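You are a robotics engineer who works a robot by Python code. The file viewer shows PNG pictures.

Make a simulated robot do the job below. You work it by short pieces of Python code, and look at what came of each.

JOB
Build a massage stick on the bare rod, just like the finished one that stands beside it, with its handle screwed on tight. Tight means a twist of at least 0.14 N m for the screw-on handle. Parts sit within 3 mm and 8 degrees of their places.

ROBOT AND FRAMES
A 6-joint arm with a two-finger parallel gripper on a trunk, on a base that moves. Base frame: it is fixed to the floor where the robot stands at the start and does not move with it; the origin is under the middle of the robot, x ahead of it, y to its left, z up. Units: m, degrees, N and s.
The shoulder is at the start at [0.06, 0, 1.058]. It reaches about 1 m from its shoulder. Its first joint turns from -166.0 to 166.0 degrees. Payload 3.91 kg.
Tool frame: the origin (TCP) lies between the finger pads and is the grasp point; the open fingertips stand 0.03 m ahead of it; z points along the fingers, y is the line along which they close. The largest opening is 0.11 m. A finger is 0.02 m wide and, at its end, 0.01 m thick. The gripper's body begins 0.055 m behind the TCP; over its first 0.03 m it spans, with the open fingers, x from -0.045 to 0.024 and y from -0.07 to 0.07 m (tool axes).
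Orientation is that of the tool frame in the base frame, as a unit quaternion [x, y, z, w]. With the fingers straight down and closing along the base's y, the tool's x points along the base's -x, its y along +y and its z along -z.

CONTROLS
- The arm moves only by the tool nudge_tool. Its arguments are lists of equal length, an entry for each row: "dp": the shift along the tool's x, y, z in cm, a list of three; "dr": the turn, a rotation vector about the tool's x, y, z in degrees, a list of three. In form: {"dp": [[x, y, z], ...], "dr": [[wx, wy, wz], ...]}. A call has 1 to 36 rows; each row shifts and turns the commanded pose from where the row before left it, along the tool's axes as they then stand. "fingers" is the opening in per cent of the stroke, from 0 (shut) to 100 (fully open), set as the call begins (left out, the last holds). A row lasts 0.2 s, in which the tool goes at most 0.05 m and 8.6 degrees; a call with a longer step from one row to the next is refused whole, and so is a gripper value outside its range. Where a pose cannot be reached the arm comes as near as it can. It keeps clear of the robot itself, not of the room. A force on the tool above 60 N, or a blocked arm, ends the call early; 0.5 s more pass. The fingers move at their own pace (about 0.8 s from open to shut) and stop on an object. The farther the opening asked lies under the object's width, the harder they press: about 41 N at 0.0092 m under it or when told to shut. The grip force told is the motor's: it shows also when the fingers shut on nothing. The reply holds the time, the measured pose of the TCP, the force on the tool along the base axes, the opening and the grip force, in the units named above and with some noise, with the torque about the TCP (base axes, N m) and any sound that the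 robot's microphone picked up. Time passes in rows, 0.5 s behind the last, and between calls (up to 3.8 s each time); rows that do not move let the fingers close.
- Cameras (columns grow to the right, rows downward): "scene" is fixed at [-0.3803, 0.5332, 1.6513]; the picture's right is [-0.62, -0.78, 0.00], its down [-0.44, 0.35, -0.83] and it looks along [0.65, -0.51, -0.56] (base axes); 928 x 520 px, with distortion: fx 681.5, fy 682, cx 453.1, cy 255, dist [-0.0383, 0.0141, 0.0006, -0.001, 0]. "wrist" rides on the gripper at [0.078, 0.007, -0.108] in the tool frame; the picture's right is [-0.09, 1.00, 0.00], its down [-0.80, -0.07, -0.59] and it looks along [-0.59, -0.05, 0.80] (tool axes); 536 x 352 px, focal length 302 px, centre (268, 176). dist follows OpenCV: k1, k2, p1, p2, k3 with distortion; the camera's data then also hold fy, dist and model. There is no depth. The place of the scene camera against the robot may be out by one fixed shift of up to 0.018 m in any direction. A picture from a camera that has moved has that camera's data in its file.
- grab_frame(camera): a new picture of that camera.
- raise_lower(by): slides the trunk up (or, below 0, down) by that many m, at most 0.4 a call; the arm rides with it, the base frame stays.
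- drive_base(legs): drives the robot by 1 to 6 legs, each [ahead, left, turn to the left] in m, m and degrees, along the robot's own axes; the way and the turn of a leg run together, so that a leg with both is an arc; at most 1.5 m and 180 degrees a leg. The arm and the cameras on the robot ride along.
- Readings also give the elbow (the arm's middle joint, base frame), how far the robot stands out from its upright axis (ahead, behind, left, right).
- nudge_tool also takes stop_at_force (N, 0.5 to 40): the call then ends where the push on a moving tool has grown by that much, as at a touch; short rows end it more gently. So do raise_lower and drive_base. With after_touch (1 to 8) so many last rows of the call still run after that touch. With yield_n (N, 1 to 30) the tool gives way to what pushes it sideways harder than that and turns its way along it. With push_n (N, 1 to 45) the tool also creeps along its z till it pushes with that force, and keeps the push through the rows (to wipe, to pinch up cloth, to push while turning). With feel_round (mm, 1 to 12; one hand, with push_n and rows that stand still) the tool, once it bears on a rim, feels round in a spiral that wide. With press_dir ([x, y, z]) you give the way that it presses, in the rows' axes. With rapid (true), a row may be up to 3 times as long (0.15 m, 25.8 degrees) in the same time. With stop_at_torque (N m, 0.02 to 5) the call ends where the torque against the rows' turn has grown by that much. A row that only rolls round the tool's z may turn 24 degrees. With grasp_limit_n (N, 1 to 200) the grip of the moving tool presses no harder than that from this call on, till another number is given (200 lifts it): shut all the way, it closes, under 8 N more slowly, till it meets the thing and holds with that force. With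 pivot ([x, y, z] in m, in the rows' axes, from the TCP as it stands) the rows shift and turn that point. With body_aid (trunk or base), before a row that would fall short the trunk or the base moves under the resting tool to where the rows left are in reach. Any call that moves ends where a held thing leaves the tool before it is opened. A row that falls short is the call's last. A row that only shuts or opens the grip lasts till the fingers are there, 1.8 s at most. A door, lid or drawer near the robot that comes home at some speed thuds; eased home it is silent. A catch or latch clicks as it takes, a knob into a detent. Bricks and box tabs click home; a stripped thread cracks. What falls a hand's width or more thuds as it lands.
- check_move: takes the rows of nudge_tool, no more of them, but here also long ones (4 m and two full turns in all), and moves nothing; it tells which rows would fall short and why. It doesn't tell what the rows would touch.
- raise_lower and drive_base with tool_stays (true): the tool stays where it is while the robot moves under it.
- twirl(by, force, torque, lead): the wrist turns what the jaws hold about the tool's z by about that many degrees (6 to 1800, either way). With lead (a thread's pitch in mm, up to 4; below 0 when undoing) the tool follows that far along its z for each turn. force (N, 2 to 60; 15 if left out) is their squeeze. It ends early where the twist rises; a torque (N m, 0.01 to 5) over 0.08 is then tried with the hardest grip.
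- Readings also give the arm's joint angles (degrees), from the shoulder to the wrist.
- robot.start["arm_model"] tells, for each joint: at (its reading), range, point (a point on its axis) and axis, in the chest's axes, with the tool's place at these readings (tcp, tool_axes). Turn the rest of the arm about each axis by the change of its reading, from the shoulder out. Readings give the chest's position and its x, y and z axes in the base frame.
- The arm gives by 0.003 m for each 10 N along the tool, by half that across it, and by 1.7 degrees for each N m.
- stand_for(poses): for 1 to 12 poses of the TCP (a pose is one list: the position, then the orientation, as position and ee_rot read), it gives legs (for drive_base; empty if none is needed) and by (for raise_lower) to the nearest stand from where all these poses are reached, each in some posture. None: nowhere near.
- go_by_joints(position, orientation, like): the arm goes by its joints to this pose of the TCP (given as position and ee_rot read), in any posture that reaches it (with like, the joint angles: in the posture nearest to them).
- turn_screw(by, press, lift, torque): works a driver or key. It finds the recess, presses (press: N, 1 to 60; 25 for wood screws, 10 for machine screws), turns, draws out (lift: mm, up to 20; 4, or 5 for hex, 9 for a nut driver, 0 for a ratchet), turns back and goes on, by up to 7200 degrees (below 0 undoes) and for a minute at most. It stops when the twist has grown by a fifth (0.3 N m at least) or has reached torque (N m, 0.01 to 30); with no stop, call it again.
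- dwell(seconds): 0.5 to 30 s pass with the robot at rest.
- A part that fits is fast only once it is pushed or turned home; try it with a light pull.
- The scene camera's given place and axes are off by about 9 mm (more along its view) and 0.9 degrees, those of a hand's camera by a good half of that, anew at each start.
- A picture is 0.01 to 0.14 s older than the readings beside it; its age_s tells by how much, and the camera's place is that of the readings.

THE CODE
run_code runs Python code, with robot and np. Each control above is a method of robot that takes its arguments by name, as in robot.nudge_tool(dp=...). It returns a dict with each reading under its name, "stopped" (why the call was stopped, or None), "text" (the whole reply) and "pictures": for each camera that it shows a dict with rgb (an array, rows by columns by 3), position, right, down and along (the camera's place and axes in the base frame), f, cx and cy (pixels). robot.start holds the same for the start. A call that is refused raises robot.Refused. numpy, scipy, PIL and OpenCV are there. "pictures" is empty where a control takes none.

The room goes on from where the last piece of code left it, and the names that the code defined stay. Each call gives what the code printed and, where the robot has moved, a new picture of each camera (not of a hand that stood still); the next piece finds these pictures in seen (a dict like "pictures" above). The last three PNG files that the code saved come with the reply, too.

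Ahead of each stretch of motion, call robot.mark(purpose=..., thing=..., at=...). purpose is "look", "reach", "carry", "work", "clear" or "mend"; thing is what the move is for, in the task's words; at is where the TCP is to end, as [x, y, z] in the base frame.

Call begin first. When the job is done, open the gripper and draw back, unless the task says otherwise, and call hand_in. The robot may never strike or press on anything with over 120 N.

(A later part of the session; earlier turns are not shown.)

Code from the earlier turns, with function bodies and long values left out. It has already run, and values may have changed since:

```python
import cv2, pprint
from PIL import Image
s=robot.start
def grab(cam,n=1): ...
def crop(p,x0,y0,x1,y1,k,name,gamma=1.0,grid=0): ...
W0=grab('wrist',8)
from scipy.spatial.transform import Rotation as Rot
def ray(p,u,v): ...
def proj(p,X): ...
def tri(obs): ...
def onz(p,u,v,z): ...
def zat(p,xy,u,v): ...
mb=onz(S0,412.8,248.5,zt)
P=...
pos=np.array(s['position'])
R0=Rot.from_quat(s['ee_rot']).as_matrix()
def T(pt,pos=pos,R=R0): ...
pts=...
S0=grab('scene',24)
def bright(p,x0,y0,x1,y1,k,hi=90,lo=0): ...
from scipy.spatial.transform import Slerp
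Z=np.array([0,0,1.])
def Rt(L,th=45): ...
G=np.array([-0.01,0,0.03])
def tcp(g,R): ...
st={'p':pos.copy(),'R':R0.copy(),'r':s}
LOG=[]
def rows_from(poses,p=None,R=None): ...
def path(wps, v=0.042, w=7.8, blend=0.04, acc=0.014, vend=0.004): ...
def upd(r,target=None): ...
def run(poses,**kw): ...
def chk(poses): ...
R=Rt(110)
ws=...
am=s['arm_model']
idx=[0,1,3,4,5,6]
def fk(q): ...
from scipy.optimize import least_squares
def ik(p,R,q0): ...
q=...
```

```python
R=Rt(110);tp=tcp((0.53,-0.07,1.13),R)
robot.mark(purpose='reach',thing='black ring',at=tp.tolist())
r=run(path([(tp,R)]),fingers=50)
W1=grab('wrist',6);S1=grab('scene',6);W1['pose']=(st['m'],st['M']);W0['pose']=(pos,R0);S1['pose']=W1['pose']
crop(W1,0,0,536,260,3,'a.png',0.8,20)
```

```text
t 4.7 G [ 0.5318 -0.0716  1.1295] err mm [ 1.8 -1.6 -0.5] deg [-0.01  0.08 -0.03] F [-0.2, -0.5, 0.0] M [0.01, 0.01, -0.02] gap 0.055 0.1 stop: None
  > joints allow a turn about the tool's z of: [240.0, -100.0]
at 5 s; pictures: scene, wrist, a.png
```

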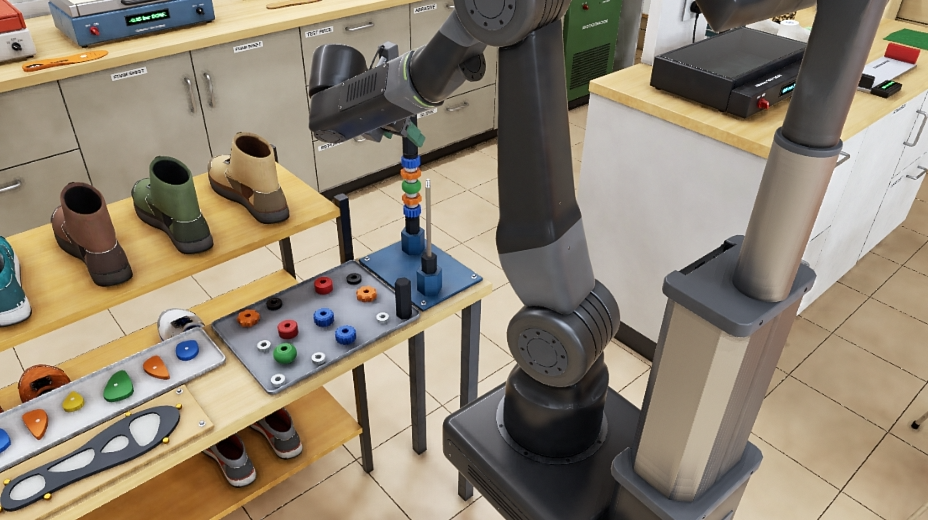

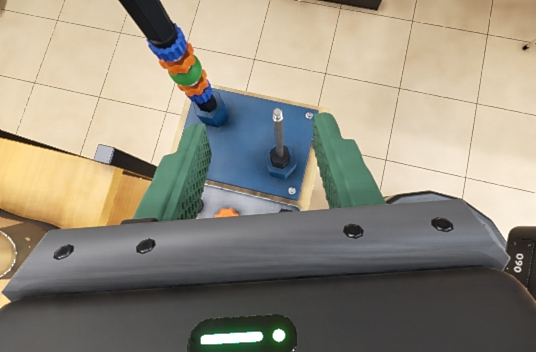

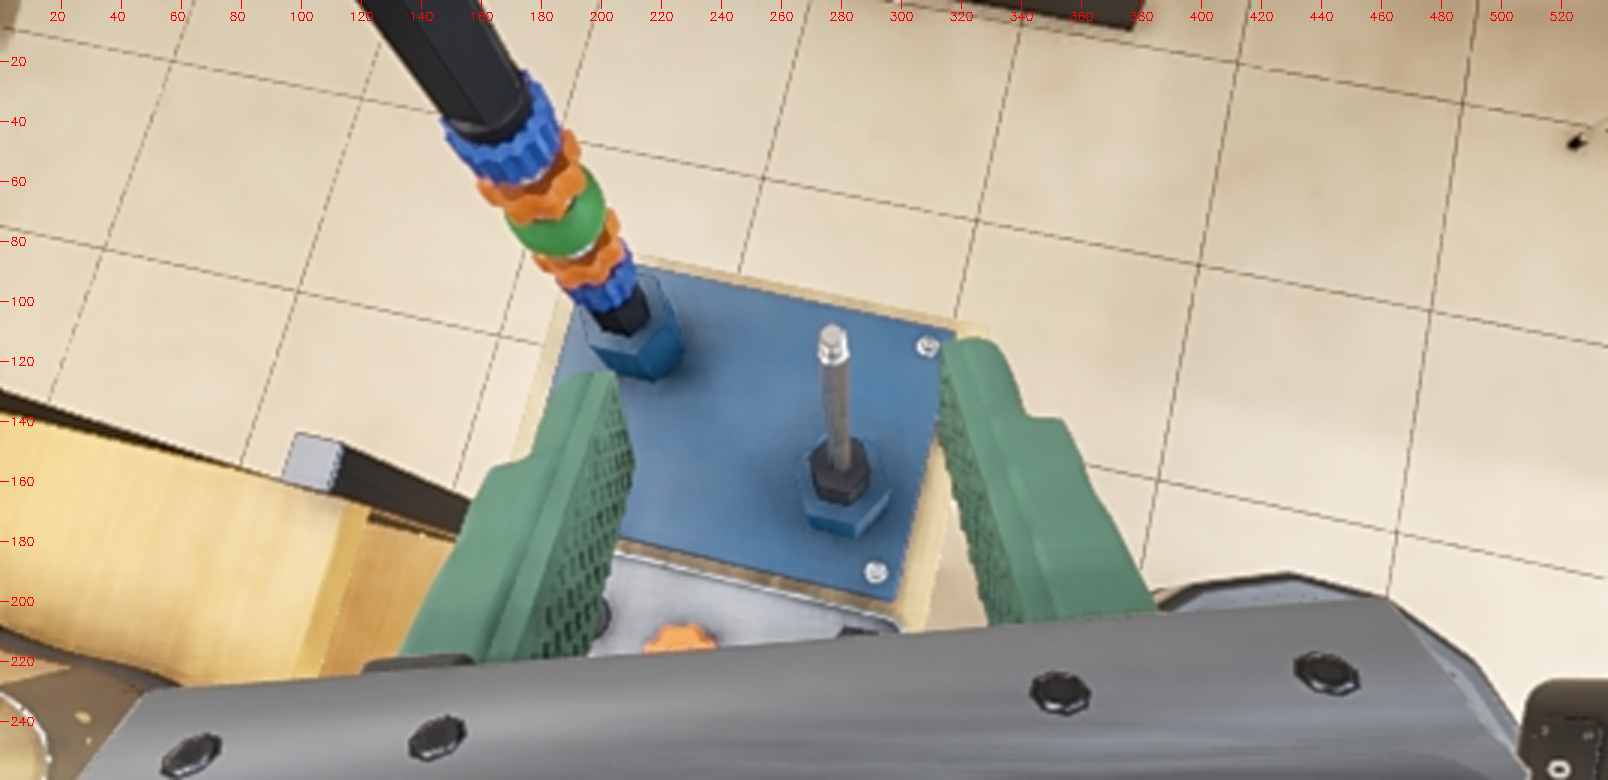

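```python
R=Rt(115);tp=tcp((0.655,-0.01,0.93),R)
robot.mark(purpose='reach',thing='black ring',at=tp.tolist())
r=run(path([(tp,R)]))
def snap(n=4):
    w=grab('wrist',n);w['pose']=(st['m'].copy(),st['M'].copy());w['gap']=st['r']['finger_gap'];return w
W2=snap(6);S2=grab('scene',6);S2['pose']=W2['pose']
crop(W2,0,0,536,260,3,'a.png',0.8,20)
```

```text
t 7.0 G [ 0.653  -0.0073  0.9284] err mm [-1.9  2.8 -1.6] deg [-0.19  0.21 -0.08] F [0.3, 1.0, 0.1] M [0.01, -0.02, -0.01] gap 0.055 0.0 stop: None
  > joints allow a turn about the tool's z of: [220.0, -110.0]
at 7 s; pictures: scene, wrist, a.png
```

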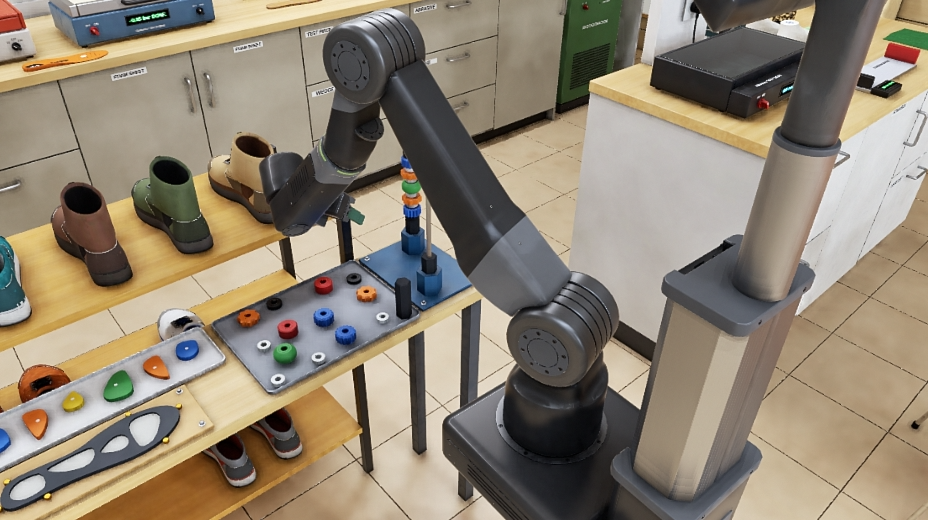

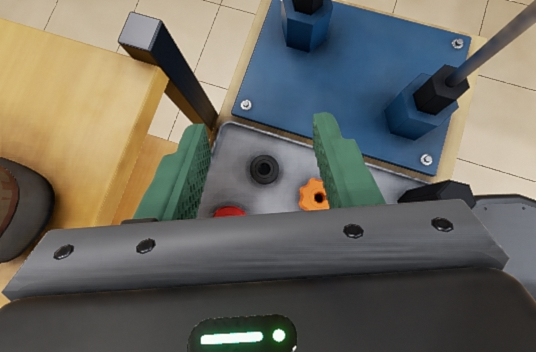

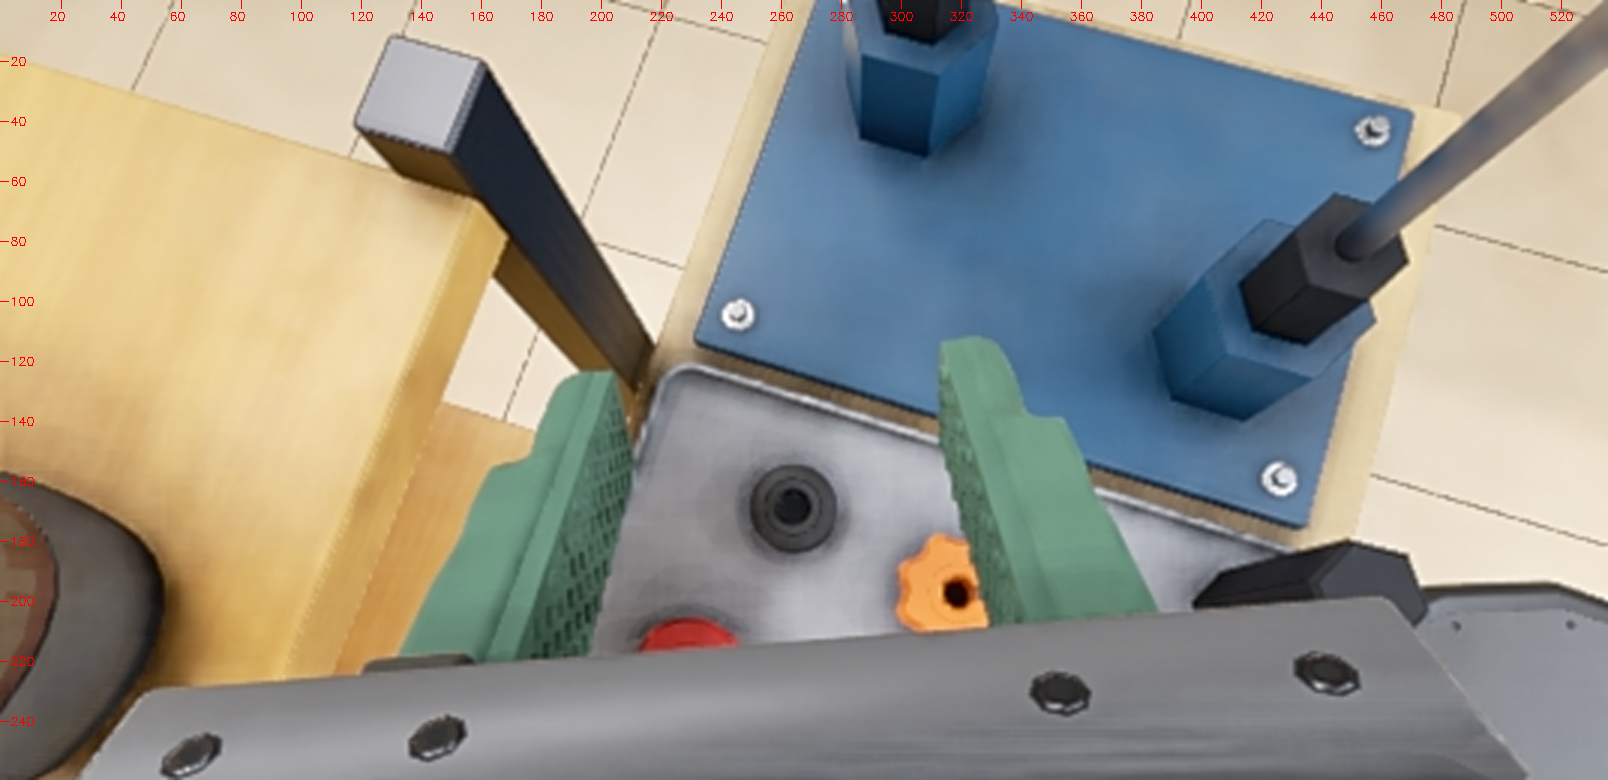

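```python
for r in [s]+LOG: print({k:r[k] for k in ('position','ee_rot','chest position','chest axes','robot x, y, heading','joint angles')}, fk(r['joint angles'])[0])
camT=(W0['position']-pos)@R0; camR=np.stack([W0['right']@R0,W0['down']@R0,W0['along']@R0],1)
def campose(w):
    C=np.stack([w['right'],w['down'],w['along']],1);R=C@np.linalg.inv(camR);R=Rot.from_matrix(R).as_matrix();return w['position']-R@camT,R
for w in (W1,W2,seen['wrist']): print(campose(w)[0])
for i in range(5):
    r=robot.grab_frame(camera='wrist');print(r.keys(),campose(r['pictures']['wrist'])[0])
print(st['p'])
```

```text
{'position': [0.2074, -0.4243, 1.1621], 'ee_rot': [0.0, 1.0, 0.002, 0.0], 'chest position': [0.0008, -0.0018, 1.058], 'chest axes': [[1.0, 0.0, 0.0], [0.0, 1.0, 0.0012], [0.0, -0.0012, 1.0]], 'robot x, y, heading': [0.0021, -0.001, -0.3], 'joint angles': [62.4, 19.6, 0.0, 80.3, 0.0, 80.1, -62.4]} [ 0.2085 -0.4233  1.1644]
{'position': [0.527, -0.0583, 1.1578], 'ee_rot': [0.757, -0.53, 0.313, 0.22], 'chest position': [0.0003, 0.0007, 1.0569], 'chest axes': [[1.0, 0.0, -0.0007], [0.0, 1.0, -0.0002], [0.0007, 0.0002, 1.0]], 'robot x, y, heading': [0.0021, -0.001, -0.3], 'joint angles': [-16.5, 20.8, 0.0, 98.2, -49.7, 67.6, -70.9]} [ 0.5256 -0.0574  1.158 ]
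{'position': [0.6471, 0.0056, 0.9567], 'ee_rot': [0.779, -0.496, 0.322, 0.208], 'chest position': [0.0031, 0.0003, 1.0574], 'chest axes': [[1.0, 0.0, -0.0015], [0.0, 1.0, -0.0005], [0.0015, 0.0005, 1.0]], 'robot x, y, heading': [0.0021, -0.001, -0.3], 'joint angles': [-18.0, 50.5, 0.0, 88.4, -60.3, 54.0, -54.0]} [0.6468 0.0044 0.9585]
[ 0.5241 -0.0564  1.1572]
[0.6454 0.0042 0.9558]
[0.6454 0.0042 0.9558]
dict_keys(['stopped', 'text', 'taken', 'pictures']) [0.6454 0.0042 0.9558]
dict_keys(['stopped', 'text', 'taken', 'pictures']) [0.6454 0.0042 0.9558]
dict_keys(['stopped', 'text', 'taken', 'pictures']) [0.6454 0.0042 0.9558]
dict_keys(['stopped', 'text', 'taken', 'pictures']) [0.6454 0.0042 0.9558]
dict_keys(['stopped', 'text', 'taken', 'pictures']) [0.6454 0.0042 0.9558]
[0.649  0.0028 0.9583]
at 7 s; pictures: none, as the robot has not moved
```

```python
for i in range(4):
    r=robot.dwell(seconds=0.5);w=robot.grab_frame(camera='wrist')['pictures']['wrist']
    print(r['position'],r['ee_rot'],r['chest position'],r['joint angles'],r['ft_force'],campose(w)[0],w['position'])
```

```text
[0.6469, 0.0055, 0.957] [0.779, -0.496, 0.322, 0.208] [0.003, 0.0003, 1.0574] [-18.0, 50.5, 0.0, 88.4, -60.3, 54.0, -54.0] [0.2, -1.1, -0.4] [0.6453 0.0041 0.9561] [0.6313 0.0209 1.0883]
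[0.6469, 0.0055, 0.9571] [0.779, -0.496, 0.322, 0.208] [0.0031, 0.0003, 1.0575] [-18.0, 50.5, 0.0, 88.4, -60.3, 54.0, -54.0] [0.1, -0.7, -0.1] [0.6453 0.0041 0.9562] [0.6313 0.0209 1.0884]
[0.6469, 0.0055, 0.9571] [0.779, -0.496, 0.322, 0.208] [0.0031, 0.0003, 1.0575] [-18.0, 50.5, 0.0, 88.4, -60.3, 54.0, -54.0] [-0.2, 0.6, 0.1] [0.6453 0.0041 0.9562] [0.6313 0.0209 1.0884]
[0.6469, 0.0055, 0.957] [0.779, -0.496, 0.322, 0.208] [0.0031, 0.0003, 1.0575] [-18.0, 50.5, 0.0, 88.4, -60.3, 54.0, -54.0] [0.0, -0.6, 0.3] [0.6453 0.0041 0.9562] [0.6313 0.0209 1.0884]
at 9 s; pictures: scene, wrist
```

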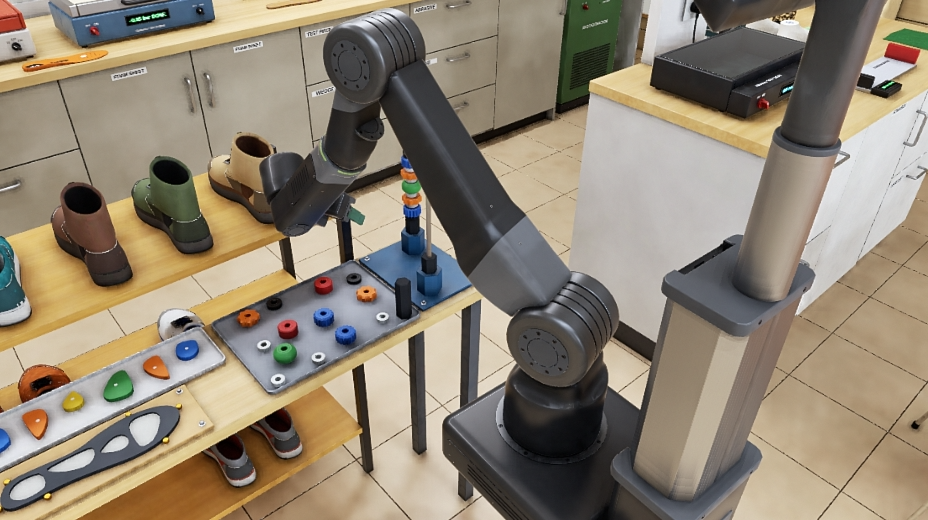

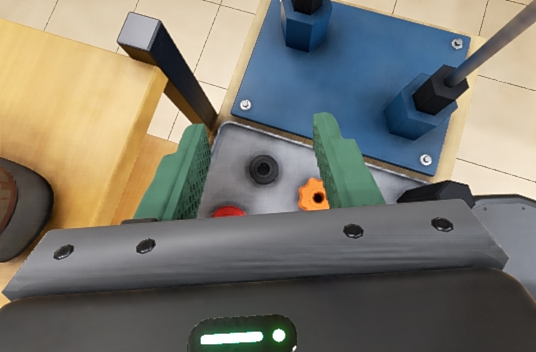

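```python
def tiles(items,name,half=8,k=14,gamma=0.8,ncol=6):
    out=[]
    for lab,p,u,v in items:
        im=(255*(p['rgb']/255.)**gamma).astype(np.uint8);n=2*half*k
        M=np.array([[1/k,0,u-half],[0,1/k,v-half]]);a=cv2.warpAffine(im,M,(n,n),flags=cv2.INTER_CUBIC|cv2.WARP_INVERSE_MAP)
        c=half*k
        for d in range(-half,half+1):
            L=6 if d%5==0 else 3
            cv2.line(a,(c+d*k,0),(c+d*k,L),(255,0,0),1);cv2.line(a,(0,c+d*k),(L,c+d*k),(255,0,0),1)
        cv2.drawMarker(a,(c,c),(255,0,0),cv2.MARKER_CROSS,12,1);cv2.putText(a,f'{lab} {u:.1f},{v:.1f}',(8,n-6),0,.42,(255,0,255),1);out.append(np.pad(a,((2,2),(2,2),(0,0))))
    while len(out)%ncol: out.append(out[0]*0)
    Image.fromarray(np.vstack([np.hstack(out[i:i+ncol]) for i in range(0,len(out),ncol)])).save(name)
V={'W0':W0,'W1':W1,'W2':W2,'S':S0}
F={'sA':{'W0':(368.5,172.5),'W1':(309,115),'W2':(457.5,43),'S':(473.5,276)},
'sB':{'W1':(291.7,190),'W2':(426,159),'S':(423,302)},
'sC':{'W2':(245.5,104),'S':(366.5,258)},
'tip':{'W1':(277.3,111.5),'S':(427.4,179)},
'foot':{'W1':(279.7,154.5),'W2':(450.5,81.5),'S':(428.7,256)},
'pA':{'W0':(361.5,166),'W2':(470.5,36.5),'S':(482.3,278)},
'pB':{'W1':(297.5,199.5),'W2':(435,175),'S':(423,309.5)},
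'pC':{'W2':(231.3,113.5),'S':(358.5,259)},
'post':{'W1':(104,154),'W2':(140,31),'S':(340.5,197)},
'k1':{'W2':(264,169),'S':(353.5,276.5)},
'o1':{'W2':(318.5,197),'S':(366,291)},
'b1':{'W0':(522,191.5),'S':(323,313)},'w1':{'W0':(484,166),'S':(382,316)},'ht':{'W0':(485.5,185.5),'S':(402.3,280.5)}}
tiles([(f'{n}{c}',V[c],*uv) for n,d in F.items() for c,uv in d.items()],'a.png')
fl={'W0':[(198,73),(216,141),(284,133),(278,61),(229,193),(290,186),(435,117),(357,125)],'W1':[(58,20),(123,33),(254,59),(325,73),(399,88),(477,103),(412,21),(487,34),(99,97),(166,111),(386,159),(465,177),(33,82)],'W2':[(217,5)]}
for c,l in fl.items():
    for uv in l: print(c,uv,onz(V[c],*uv,0))
```

```text
W0 (198, 73) [ 0.5047 -0.7416  0.    ]
W0 (216, 141) [ 0.8326 -0.7282  0.    ]
W0 (284, 133) [ 0.8183 -0.3992  0.    ]
W0 (278, 61) [ 0.4855 -0.4052  0.    ]
W0 (229, 193) [ 1.1599 -0.7191  0.    ]
W0 (290, 186) [ 1.141 -0.385  0.   ]
W0 (435, 117) [0.7974 0.2949 0.    ]
W0 (357, 125) [ 0.8066 -0.058  -0.    ]
W1 (58, 20) [ 1.8559 -0.6568  0.    ]
W1 (123, 33) [ 1.5103 -0.6724  0.    ]
W1 (254, 59) [ 0.8581 -0.7029  0.    ]
W1 (325, 73) [ 0.5272 -0.7188  0.    ]
W1 (399, 88) [ 0.1973 -0.7327  0.    ]
W1 (477, 103) [-0.1337 -0.7504  0.    ]
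W1 (412, 21) [ 0.2138 -1.0604  0.    ]
W1 (487, 34) [-0.1137 -1.0771  0.    ]
W1 (99, 97) [ 1.5078 -0.3383 -0.    ]
W1 (166, 111) [ 1.1756 -0.3577  0.    ]
W1 (386, 159) [ 0.1778 -0.4075  0.    ]
W1 (465, 177) [-0.149  -0.4206  0.    ]
W1 (33, 82) [ 1.8523 -0.3239  0.    ]
W2 (217, 5) [ 1.197  -0.6822  0.    ]
at 9 s; pictures: a.png
```

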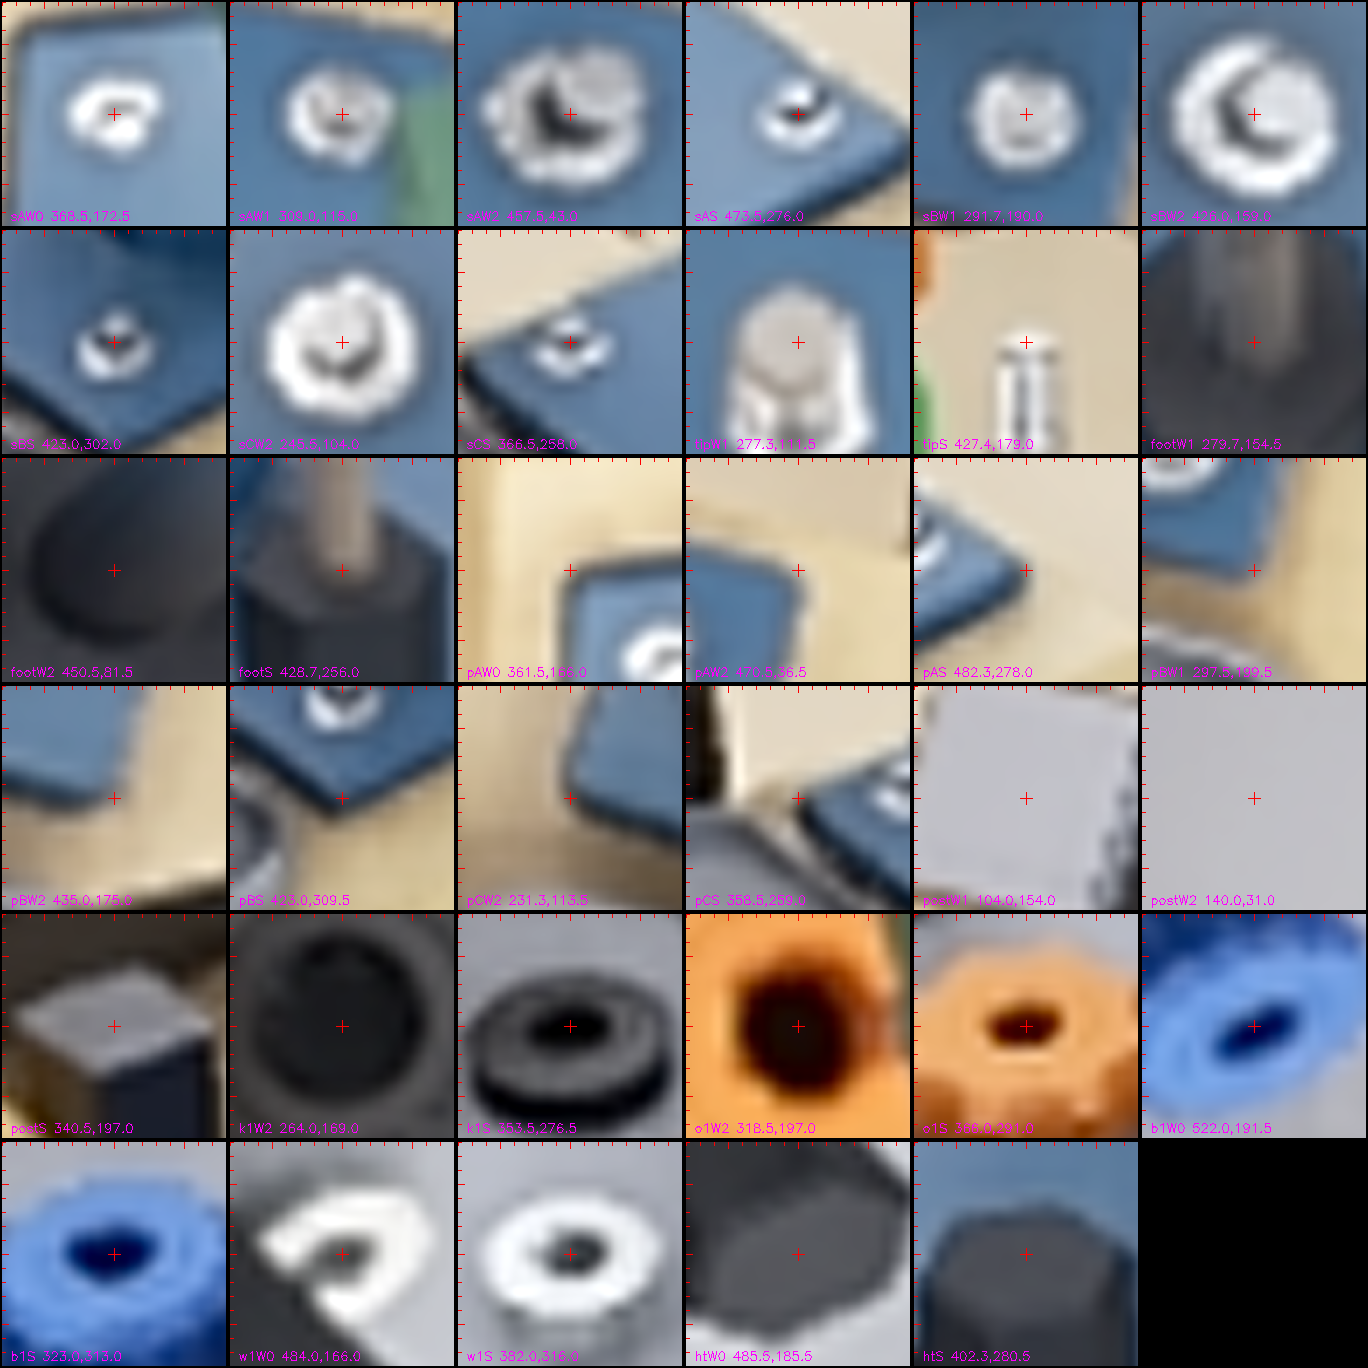

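```python
from scipy.ndimage import map_coordinates
def gridpt(g,i,j):
    c,s_=np.cos(g[2]),np.sin(g[2]);return np.array([g[0]+g[3]*(c*i-s_*j),g[1]+g[3]*(s_*i+c*j),0])
g0=[0.83,-0.72,0.04,0.331]
def refine_cross(p,uv,dirs):
    gray=p['mean'].mean(2);uv=np.array(uv,float)
    for it in range(2):
        Ls=[]
        for d in dirs:
            n=np.array([-d[1],d[0]]);o=np.linspace(-3,3,25);pts=[]
            for t in list(range(-14,-3))+list(range(4,15)):
                q=uv+t*d+o[:,None]*n;v=map_coordinates(gray,[q[:,1],q[:,0]],order=1,mode='nearest')
                bg=np.median(v);w=np.clip(bg-v-2,0,None)
                if w.max()>5 and bg>110 and abs(v[0]-v[-1])<12: pts.append((t,(w*o).sum()/w.sum()))
            if len(pts)<12: return None
            pts=np.array(pts);a=np.polyfit(pts[:,0],pts[:,1],1)
            if it==1 and np.std(pts[:,1]-np.polyval(a,pts[:,0]))>0.35: return None
            Ls.append((n,a[1]))
        uv=uv+np.linalg.solve(np.array([l[0] for l in Ls]),np.array([l[1] for l in Ls]))
    return uv
fl['S']=[(503,168),(524,216),(474,227),(590,388),(823,352),(852,408),(792,395),(880,330),(878,479),(445,157),(452,192),(307,491),(361,488),(414,431)]
FL=[]
for c,l in fl.items():
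    for uv in l:
        X=onz(V[c],*uv,0);a=np.array([[np.cos(.04),np.sin(.04)],[-np.sin(.04),np.cos(.04)]])@(X[:2]-g0[:2])/g0[3]
        if c=='S': print(uv,a);continue
        ij=np.round(a);P0=proj(V[c],gridpt(g0,*ij))[0];ds=[proj(V[c],gridpt(g0,*(ij+e)))[0]-P0 for e in([.05,0],[0,.05])];ds=[d/np.linalg.norm(d) for d in ds]
        q=refine_cross(V[c],uv,ds);print(c,uv,ij,q)
        if q is not None: FL.append((c,ij,q))
im=S0['rgb'].copy()
for i in range(-4,6):
    for j in range(-5,5):
        u,v=proj(S0,gridpt(g0,i,j))[0]
        if 0<u<928 and 0<v<520: cv2.circle(im,(int(u),int(v)),2,(255,0,0),-1);cv2.putText(im,f'{i},{j}',(int(u)+3,int(v)),0,.3,(255,0,0))
crop(im,280,100,928,520,2.4,'a.png')
tiles([('',W0,367,109),('',W0,363,140),('',W0,152,128.5),('',W0,163,158),('',W2,313,113.5),('',W2,312.5,143),('',W2,204,123.5),('',W2,211,153)],'b.png',ncol=4,k=20)
```

```text
W0 (198, 73) [-1. -0.] [197.062   72.5206]
W0 (216, 141) [ 0. -0.] [215.3653 141.3757]
W0 (284, 133) [0. 1.] [283.8086 132.951 ]
W0 (278, 61) [-1.  1.] None
W0 (229, 193) [ 1. -0.] [229.3161 193.795 ]
W0 (290, 186) [1. 1.] [289.7462 187.22  ]
W0 (435, 117) [0. 3.] None
W0 (357, 125) [0. 2.] None
W1 (58, 20) [3. 0.] [57.1133 19.9538]
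W1 (123, 33) [2. 0.] None
W1 (254, 59) [0. 0.] [253.997   59.0114]
W1 (325, 73) [-1.  0.] [325.0819  73.1821]
W1 (399, 88) [-2.  0.] [399.1508  87.9072]
W1 (477, 103) [-3.  0.] [476.4748 103.2209]
W1 (412, 21) [-2. -1.] [412.0584  20.7128]
W1 (487, 34) [-3. -1.] [487.0276  34.0884]
W1 (99, 97) [2. 1.] [98.8719 96.7533]
W1 (166, 111) [1. 1.] [165.9981 111.4612]
W1 (386, 159) [-2.  1.] [385.4733 159.631 ]
W1 (465, 177) [-3.  1.] [465.1634 177.1373]
W1 (33, 82) [3. 1.] [34.1672 82.4897]
W2 (217, 5) [1. 0.] None
(503, 168) [ 3.3957 -3.0494]
(524, 216) [ 2.1328 -2.2381]
(474, 227) [ 2.3764 -1.5018]
(590, 388) [-0.6705 -0.3318]
(823, 352) [-1.9888 -2.6685]
(852, 408) [-2.5578 -2.0828]
(792, 395) [-2.0758 -1.7984]
(880, 330) [-2.251  -3.5279]
(878, 479) [-3.0844 -1.4034]
(445, 157) [ 4.3023 -2.5998]
(452, 192) [ 3.3283 -1.917 ]
(307, 491) [0.1227 2.4797]
(361, 488) [-0.1548  2.1065]
(414, 431) [0.0504 1.3633]
at 9 s; pictures: a.png, b.png
```

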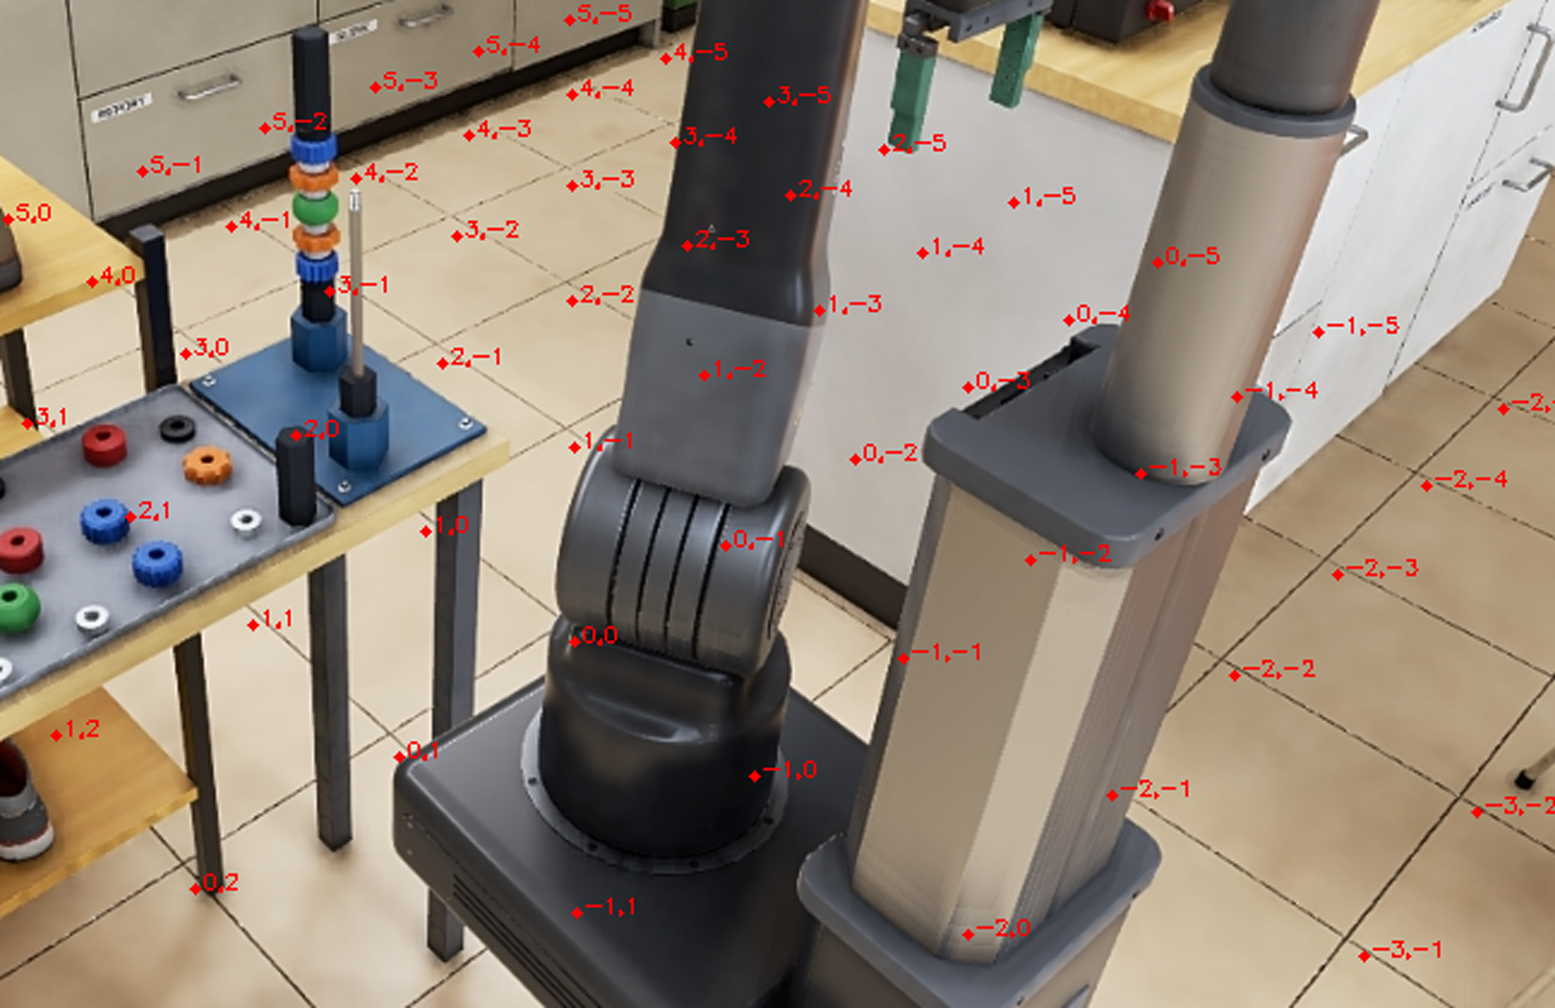

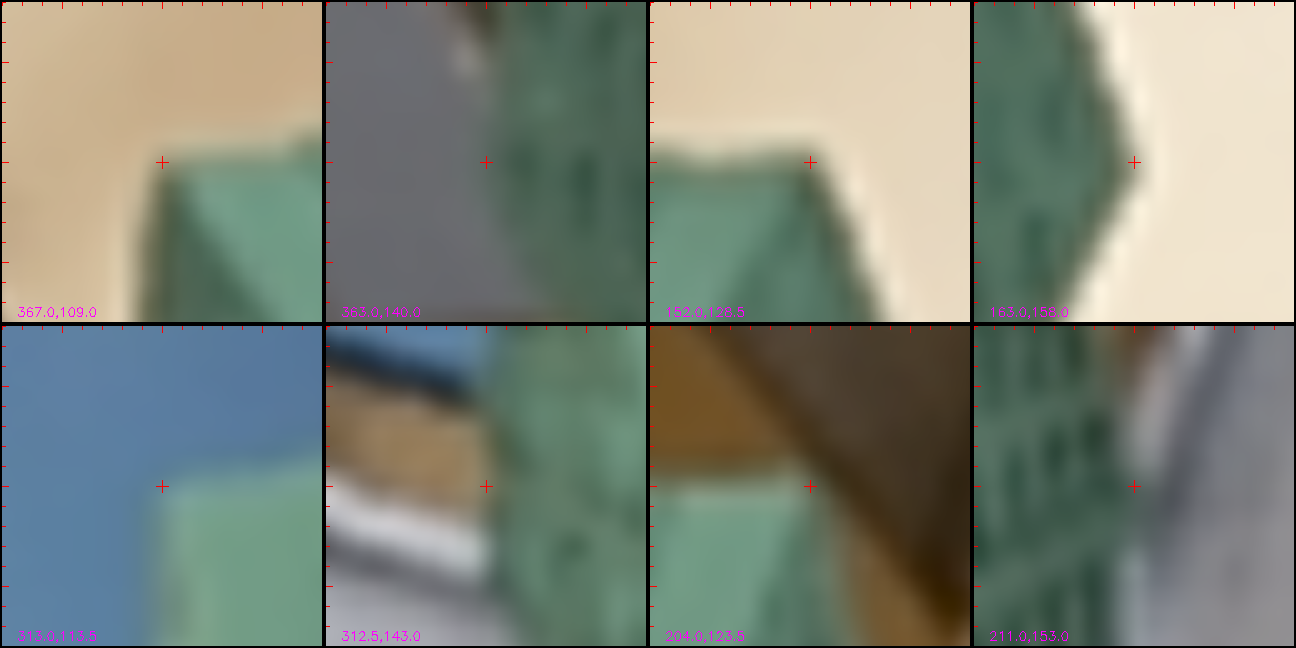

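```python
for ij in [(4,-3),(3,-3),(3,-2),(2,-2),(2,-1),(4,-4),(4,-1),(3,0),(1,1),(1,0),(-2,-2),(-2,-3),(-2,-4),(-2,-5),(-3,-2),(-3,-1),(1,-1),(3,1)]:
    ij=np.array(ij,float);P0=proj(S0,gridpt(g0,*ij))[0];ds=[proj(S0,gridpt(g0,*(ij+e)))[0]-P0 for e in([.05,0],[0,.05])];ds=[d/np.linalg.norm(d) for d in ds]
    c=[refine_cross(S0,P0+np.array([du,dv]),ds) for du in(-8,-6,-4,-2,0,2) for dv in(-8,-6,-4,-2)];c=[x for x in c if x is not None]
    if c: q=np.median(c,0);print(ij,q,q-P0,len(c));FL.append(('S',ij,q))
F={'sA':{'W0':(368.3,172.1),'W1':(308.8,115),'W2':(457.0,43.3),'S':(473.6,276.2)},
'sB':{'W1':(291.6,190.2),'W2':(425.7,159),'S':(423,302.2)},
'sC':{'W2':(245.5,104.5),'S':(366.5,258.2)},
'tip':{'W1':(276.8,111.2),'S':(427.5,178.9)},
'foot':{'W1':(279.5,153.5),'W2':(450.0,81.5),'S':(429,255.7)},
'post':{'W1':(104,154),'W2':(139.7,31),'S':(340.4,196.6)},
'k1':{'W2':(263.6,168.5),'S':(353.4,276.7)},
'o1':{'W2':(318.6,197.2),'S':(365.8,291)},
'b1':{'W0':(522.2,192),'S':(322.8,312.7)},'w1':{'W0':(483.7,166.4),'S':(382,315.9)},'ht':{'W0':(485.8,186),'S':(402.3,281)}}
FG=[((1,.055),(367,109)),((-1,.055),(362.7,140)),((1,-.055),(152.2,128.4)),((-1,-.055),(162.8,158.3)),((1,.0275),(312.9,113.5)),((-1,.0275),(312.5,143.5)),((1,-.0275),(204.2,123.4)),((-1,-.0275),(211,153.5))]
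def wcam(pose,hT,hR,f=301.6):
    p,R=pose;C=R@hR;return dict(position=p+R@hT,right=C[:,0],down=C[:,1],along=C[:,2],f=f,cx=268.,cy=176.)
camRn=Rot.from_matrix(camR).as_matrix()
def rv(x): return Rot.from_rotvec(x).as_matrix()
def bundle(V,F,FL,usecam=True,verbose=True,sp=0.001):
    wn=[k for k in V if k!='S'];names=list(F)
    X0=[]
    for n in names: X0.append(tri([(V[c],*uv) for c,uv in F[n].items()])[0] if n not in LM else LM[n])
    base={}
    for k in wn:
        p,R=V[k]['pose'];pc,Rc=campose(V[k]);base[k]=(p,R)
    def unpack(x):
        hT=camT+x[:3];hR=rv(x[3:6])@camRn;Q=rv(x[9:12]);S=dict(V['S']);S['position']=V['S']['position']+x[6:9]
        for a in('right','down','along'):S[a]=Q@V['S'][a]
        C={'S':S};o=18;poses={}
        for k in wn:
            p,R=base[k];poses[k]=(p+x[o:o+3],rv(x[o+3:o+6])@R);C[k]=wcam(poses[k],hT,hR,301.6*(1+x[17]));o+=6
        return hT,hR,C,x[12:16],x[16],x[o:].reshape(-1,3),poses
    def res(x,show=False):
        hT,hR,C,g,hw,X,_=unpack(x);e=[x[:3]/.005,x[3:6]/.01,x[6:9]/.012,x[9:12]/.016,[(hw-.0095)/.001,x[17]/.002]]
        for i in range(len(wn)): e+= [x[18+6*i:21+6*i]/sp,x[21+6*i:24+6*i]/.003]
        for n,P_ in zip(names,X):
            for c,uv in F[n].items():
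                d=proj(C[c],P_)[0]-uv;e.append(d/.4)
                if show and np.abs(d).max()>.6:print(n,c,d)
        for c,ij,q in FL:
            d=proj(C[c],gridpt(g,*ij))[0]-q;e.append(d/.4)
            if show and np.abs(d).max()>.6:print(ij,c,d)
        c0=wcam((np.zeros(3),np.eye(3)),hT,hR,301.6*(1+x[17]))
        for (sx,y),uv in FG:
            d=proj(c0,[sx*hw,y,.03])[0]-uv;e.append(d/.6)
            if show:print('finger',d)
        return np.concatenate(e)
    x0=np.r_[np.zeros(12),g0,.0095,0,np.zeros(6*len(wn)),np.ravel(X0)]
    o=least_squares(res,x0,x_scale=1e-3,loss='soft_l1',f_scale=2)
    res(o.x,verbose);hT,hR,C,g,hw,X,poses=unpack(o.x)
    cov=np.linalg.inv(o.jac.T@o.jac);sd=np.sqrt(np.diag(cov))
    print('cost',o.cost,'hT',hT,'+-',sd[:3],'drot',np.degrees(o.x[3:6]),'+-',np.degrees(sd[3:6]),'hw',hw,'df',o.x[17],'scene',o.x[6:9],np.degrees(o.x[9:12]))
    for i,k in enumerate(wn): print(k,(o.x[18+6*i:21+6*i]*1000).round(1),np.degrees(o.x[21+6*i:24+6*i]).round(2),'camimplied-read',((campose(V[k])[0]-V[k]['pose'][0])*1000).round(1))
    for n,P_,s_ in zip(names,X,sd[18+6*len(wn):].reshape(-1,3)): print(n,P_,s_)
    return hT,hR,C,dict(zip(names,X)),poses
LM={}
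hT,hR,C,LM,poses=bundle(V,F,FL)
```

```text
[ 3. -3.] [515.3842 169.3905] [-3.0431 -8.3374] 3
[ 3. -2.] [467.6111 189.5561] [-3.0914 -8.8245] 4
[ 2. -2.] [515.4295 216.9295] [-3.3925 -8.5453] 4
[ 2. -1.] [461.2688 242.8029] [-3.5746 -8.9685] 3
[-2. -2.] [788.5265 374.1777] [-5.9675 -7.3062] 4
[-2. -3.] [831.9059 332.6007] [-5.6644 -6.555 ] 5
[-2. -4.] [869.3453 296.4395] [-5.2622 -6.1765] 5
[-2. -5.] [901.9596 265.0991] [-4.8264 -5.6806] 5
[-3. -2.] [887.5118 431.479 ] [-7.4981 -7.1429] 3
[-3. -1.] [840.5053 490.3858] [-8.1801 -8.1594] 2
[ 1. -1.] [515.2919 278.004 ] [-3.9906 -8.7001] 3
finger [-0.0173 -0.1809]
finger [0.7991 0.2094]
finger [-0.1666 -0.2023]
finger [-0.3558 -0.8292]
finger [-0.8801  0.2743]
finger [-0.3358  1.1167]
finger [0.3636 0.0619]
finger [ 0.6518 -0.2539]
cost 11.466238264964206 hT [ 0.076   0.0092 -0.1109] +- [0.0004 0.0004 0.0005] drot [-0.9111  0.0053  0.1977] +- [0.1259 0.125  0.1182] hw 0.009030576143127949 df -0.00012689136278951863 scene [ 0.0002  0.013  -0.0001] [ 0.0562  0.7997 -0.1039]
W0 [ 0.  0. -0.] [-0.05 -0.02  0.05] camimplied-read [0. 0. 0.]
W1 [-0.8  0.7 -0.4] [0.   0.05 0.01] camimplied-read [-2.9  1.9 -0.6]
W2 [ 0.8 -0.9  0.5] [-0.06 -0.01  0.06] camimplied-read [-1.7 -1.4 -0.9]
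sA [ 0.5156 -0.2313  0.7665] [0.001  0.001  0.0012]
sB [ 0.5105 -0.0917  0.7669] [0.001  0.001  0.0014]
sC [ 0.7142 -0.0838  0.7674] [0.0012 0.0013 0.0021]
tip [ 0.5413 -0.1304  1.028 ] [0.0009 0.001  0.0016]
foot [ 0.5413 -0.1311  0.8498] [0.0009 0.001  0.0013]
post [ 0.7574 -0.0572  0.9163] [0.0015 0.0011 0.0019]
k1 [ 0.6686 -0.0219  0.7711] [0.0011 0.0011 0.0018]
o1 [ 0.6039 -0.0127  0.7764] [0.001  0.001  0.0016]
b1 [0.5884 0.0969 0.7844] [0.0016 0.0013 0.0015]
w1 [0.5212 0.0022 0.7717] [0.0015 0.0012 0.0015]
ht [ 0.5086 -0.0414  0.8463] [0.0014 0.0011 0.0014]
at 9 s; pictures: none, as the robot has not moved
```

```python
SC=C['S']
zt=0.763
PP={k:onz(SC,u,v,zt+h) for k,(u,v,h) in P.items()}
for k in PP:print(k,PP[k])
print('shelf',tri([(C['W2'],158,67),(SC,336,208)]), onz(SC,0,345,.89),onz(SC,170,276,.89),onz(C['W2'],100,226,.89))
def cam(w): return wcam(w['pose'],hT,hR)
def rect(w,c,half=0.03,res=0.0001,cm=None):
    cm=cam(w) if cm is None else cm
    n=int(2*half/res);g=(np.arange(n)-n/2)*res;X,Y=np.meshgrid(g,-g)
    uv=proj(cm,np.stack([c[0]+X.ravel(),c[1]+Y.ravel(),np.full(n*n,c[2])],1)).reshape(n,n,2).astype(np.float32)
    return cv2.remap(w['mean'].astype(np.float32),uv[...,0],uv[...,1],cv2.INTER_CUBIC).clip(0,255)
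def circ(w,c,r,dr=0.002,ang=None,sign=0,cm=None,it=3,fixr=False):
    # fits a level circle at height c[2] to the picture's edges
    cm=cam(w) if cm is None else cm
    c=np.array(c,float);ang=np.radians(np.arange(0,360,6) if ang is None else np.array(ang));D=np.stack([np.cos(ang),np.sin(ang),0*ang],1)
    for k in range(it):
        o=np.linspace(-dr,dr,41);pts=[]
        for d in D:
            uv=proj(cm,c+(r+o)[:,None]*d);v=np.stack([map_coordinates(np.sqrt(w['mean'][...,j]),[uv[:,1],uv[:,0]],order=1) for j in range(3)],1)
            from scipy.ndimage import gaussian_filter1d as gf
            g=gf(v,2,axis=0,order=1,mode='nearest');g=np.linalg.norm(g,axis=1) if sign==0 else sign*g.sum(1)
            i=np.argmax(g)
            if 0<i<40: pts.append((c+(r+o[i])*d)[:2])
        pts=np.array(pts)
        f=lambda x:np.linalg.norm(pts-x[:2],axis=1)-(r if fixr else x[2])
        x=least_squares(f,[c[0],c[1],r],loss='cauchy',f_scale=.0002,x_scale=.001).x;c[:2]=x[:2];r=x[2];dr=max(dr*.7,.001)
    return c,r,float(np.median(np.abs(f(x)))),len(pts)
R=Rt(115);tp=tcp((*LM['k1'][:2],0.795),R)
robot.mark(purpose='reach',thing='black ring',at=tp.tolist())
st['p']=st['m'].copy()
r=run(path([(tp,R)]),fingers=42)
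W3=snap(6)
crop(W3,150,80,380,230,6,'a.png',0.6,10)
print('implied-read',campose(W3)[0]-st['m'])
```

```text
k1 [ 0.6693 -0.0227  0.771 ]
k2 [0.6961 0.1511 0.771 ]
r1 [0.6808 0.044  0.783 ]
r2 [0.5998 0.1694 0.783 ]
o1 [ 0.6032 -0.0128  0.777 ]
o2 [0.6821 0.2147 0.777 ]
b1 [0.5888 0.0963 0.783 ]
b2 [0.518  0.0893 0.783 ]
w1 [0.5218 0.0019 0.771 ]
w2 [0.5911 0.225  0.771 ]
w3 [0.498  0.1599 0.771 ]
w4 [0.492  0.2455 0.771 ]
g [0.5343 0.2087 0.793 ]
shelf (array([ 0.748 , -0.0422,  0.8986]), [0.0028750677316272425, 0.002875067731627245]) [0.7236 0.6134 0.89  ] [0.7389 0.3239 0.89  ] [0.7433 0.0698 0.89  ]
t 10.7 G [ 0.67   -0.0237  0.7949] err mm [ 1.6 -1.6 -0.2] deg [-0.32  0.29 -0.03] F [0.2, 0.8, -0.5] M [0.04, -0.02, -0.02] gap 0.0461 0.0 stop: None
  > joints allow a turn about the tool's z of: [210.0, -130.0]
implied-read [-0.0014 -0.0013 -0.0007]
at 11 s; pictures: scene, wrist, a.png
```

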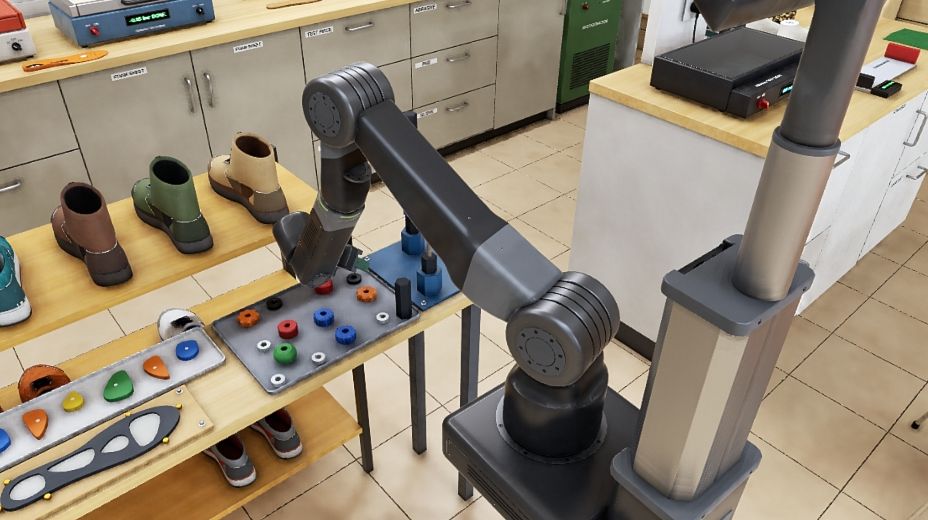

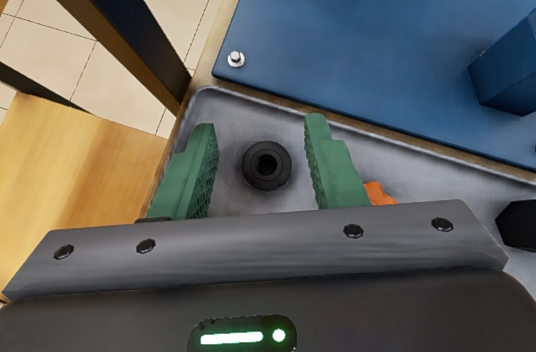

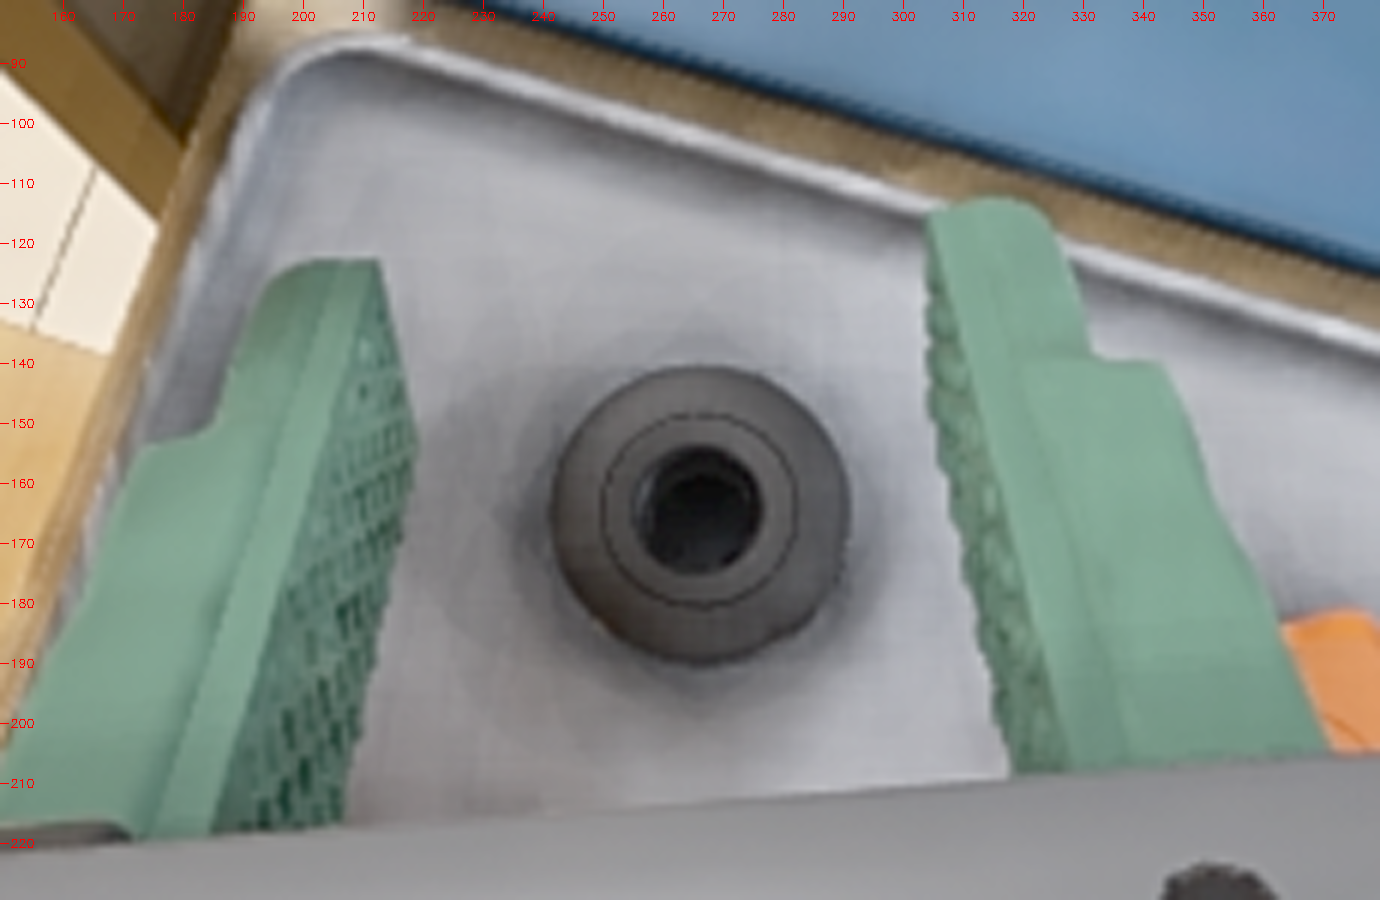

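```python
def show(w,fits,name='a.png',half=0.03,gamma=.6):
    out=[]
    for c,r in fits:
        a=(255*(rect(w,c,half)/255)**gamma).astype(np.uint8);n=a.shape[0]
        for rr in np.atleast_1d(r):
            for t in np.radians(np.arange(0,360,10)): cv2.circle(a,(int(round(n/2+rr*1e4*np.cos(t))),int(round(n/2+rr*1e4*np.sin(t)))),1,(255,0,0),-1)
        cv2.drawMarker(a,(n//2,n//2),(255,0,0),cv2.MARKER_CROSS,10,1);out.append(a)
    Image.fromarray(np.hstack(out)).save(name)
for w in (W2,W3):
    c0=onz(cam(w),*((266,164.5) if w is W3 else (263.6,168.7)),.771)
    a=circ(w,c0,.0152,sign=1);b=circ(w,c0,.0065,sign=1,dr=.0012);print(a,b)
show(W3,[(a[0],a[1]),(b[0],b[1])])
V['W3']=W3;F['k1']['W3']=tuple(proj(cam(W3),b[0])[0]);F['sC']['W3']=(236,59.5)
tiles([('',W3,236,59.5)],'b.png',half=14,ncol=1)
```

```text
(array([ 0.6671, -0.0205,  0.771 ]), np.float64(0.01589718320313312), 0.000258196474160444, 60) (array([ 0.6677, -0.0207,  0.771 ]), np.float64(0.0065855475046249085), 0.00015966408635198145, 60)
(array([ 0.6677, -0.0208,  0.771 ]), np.float64(0.015774855420652482), 0.00011211208192914157, 60) (array([ 0.6682, -0.021 ,  0.771 ]), np.float64(0.006858763663818105), 0.00010662229743955498, 60)
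at 11 s; pictures: a.png, b.png
```

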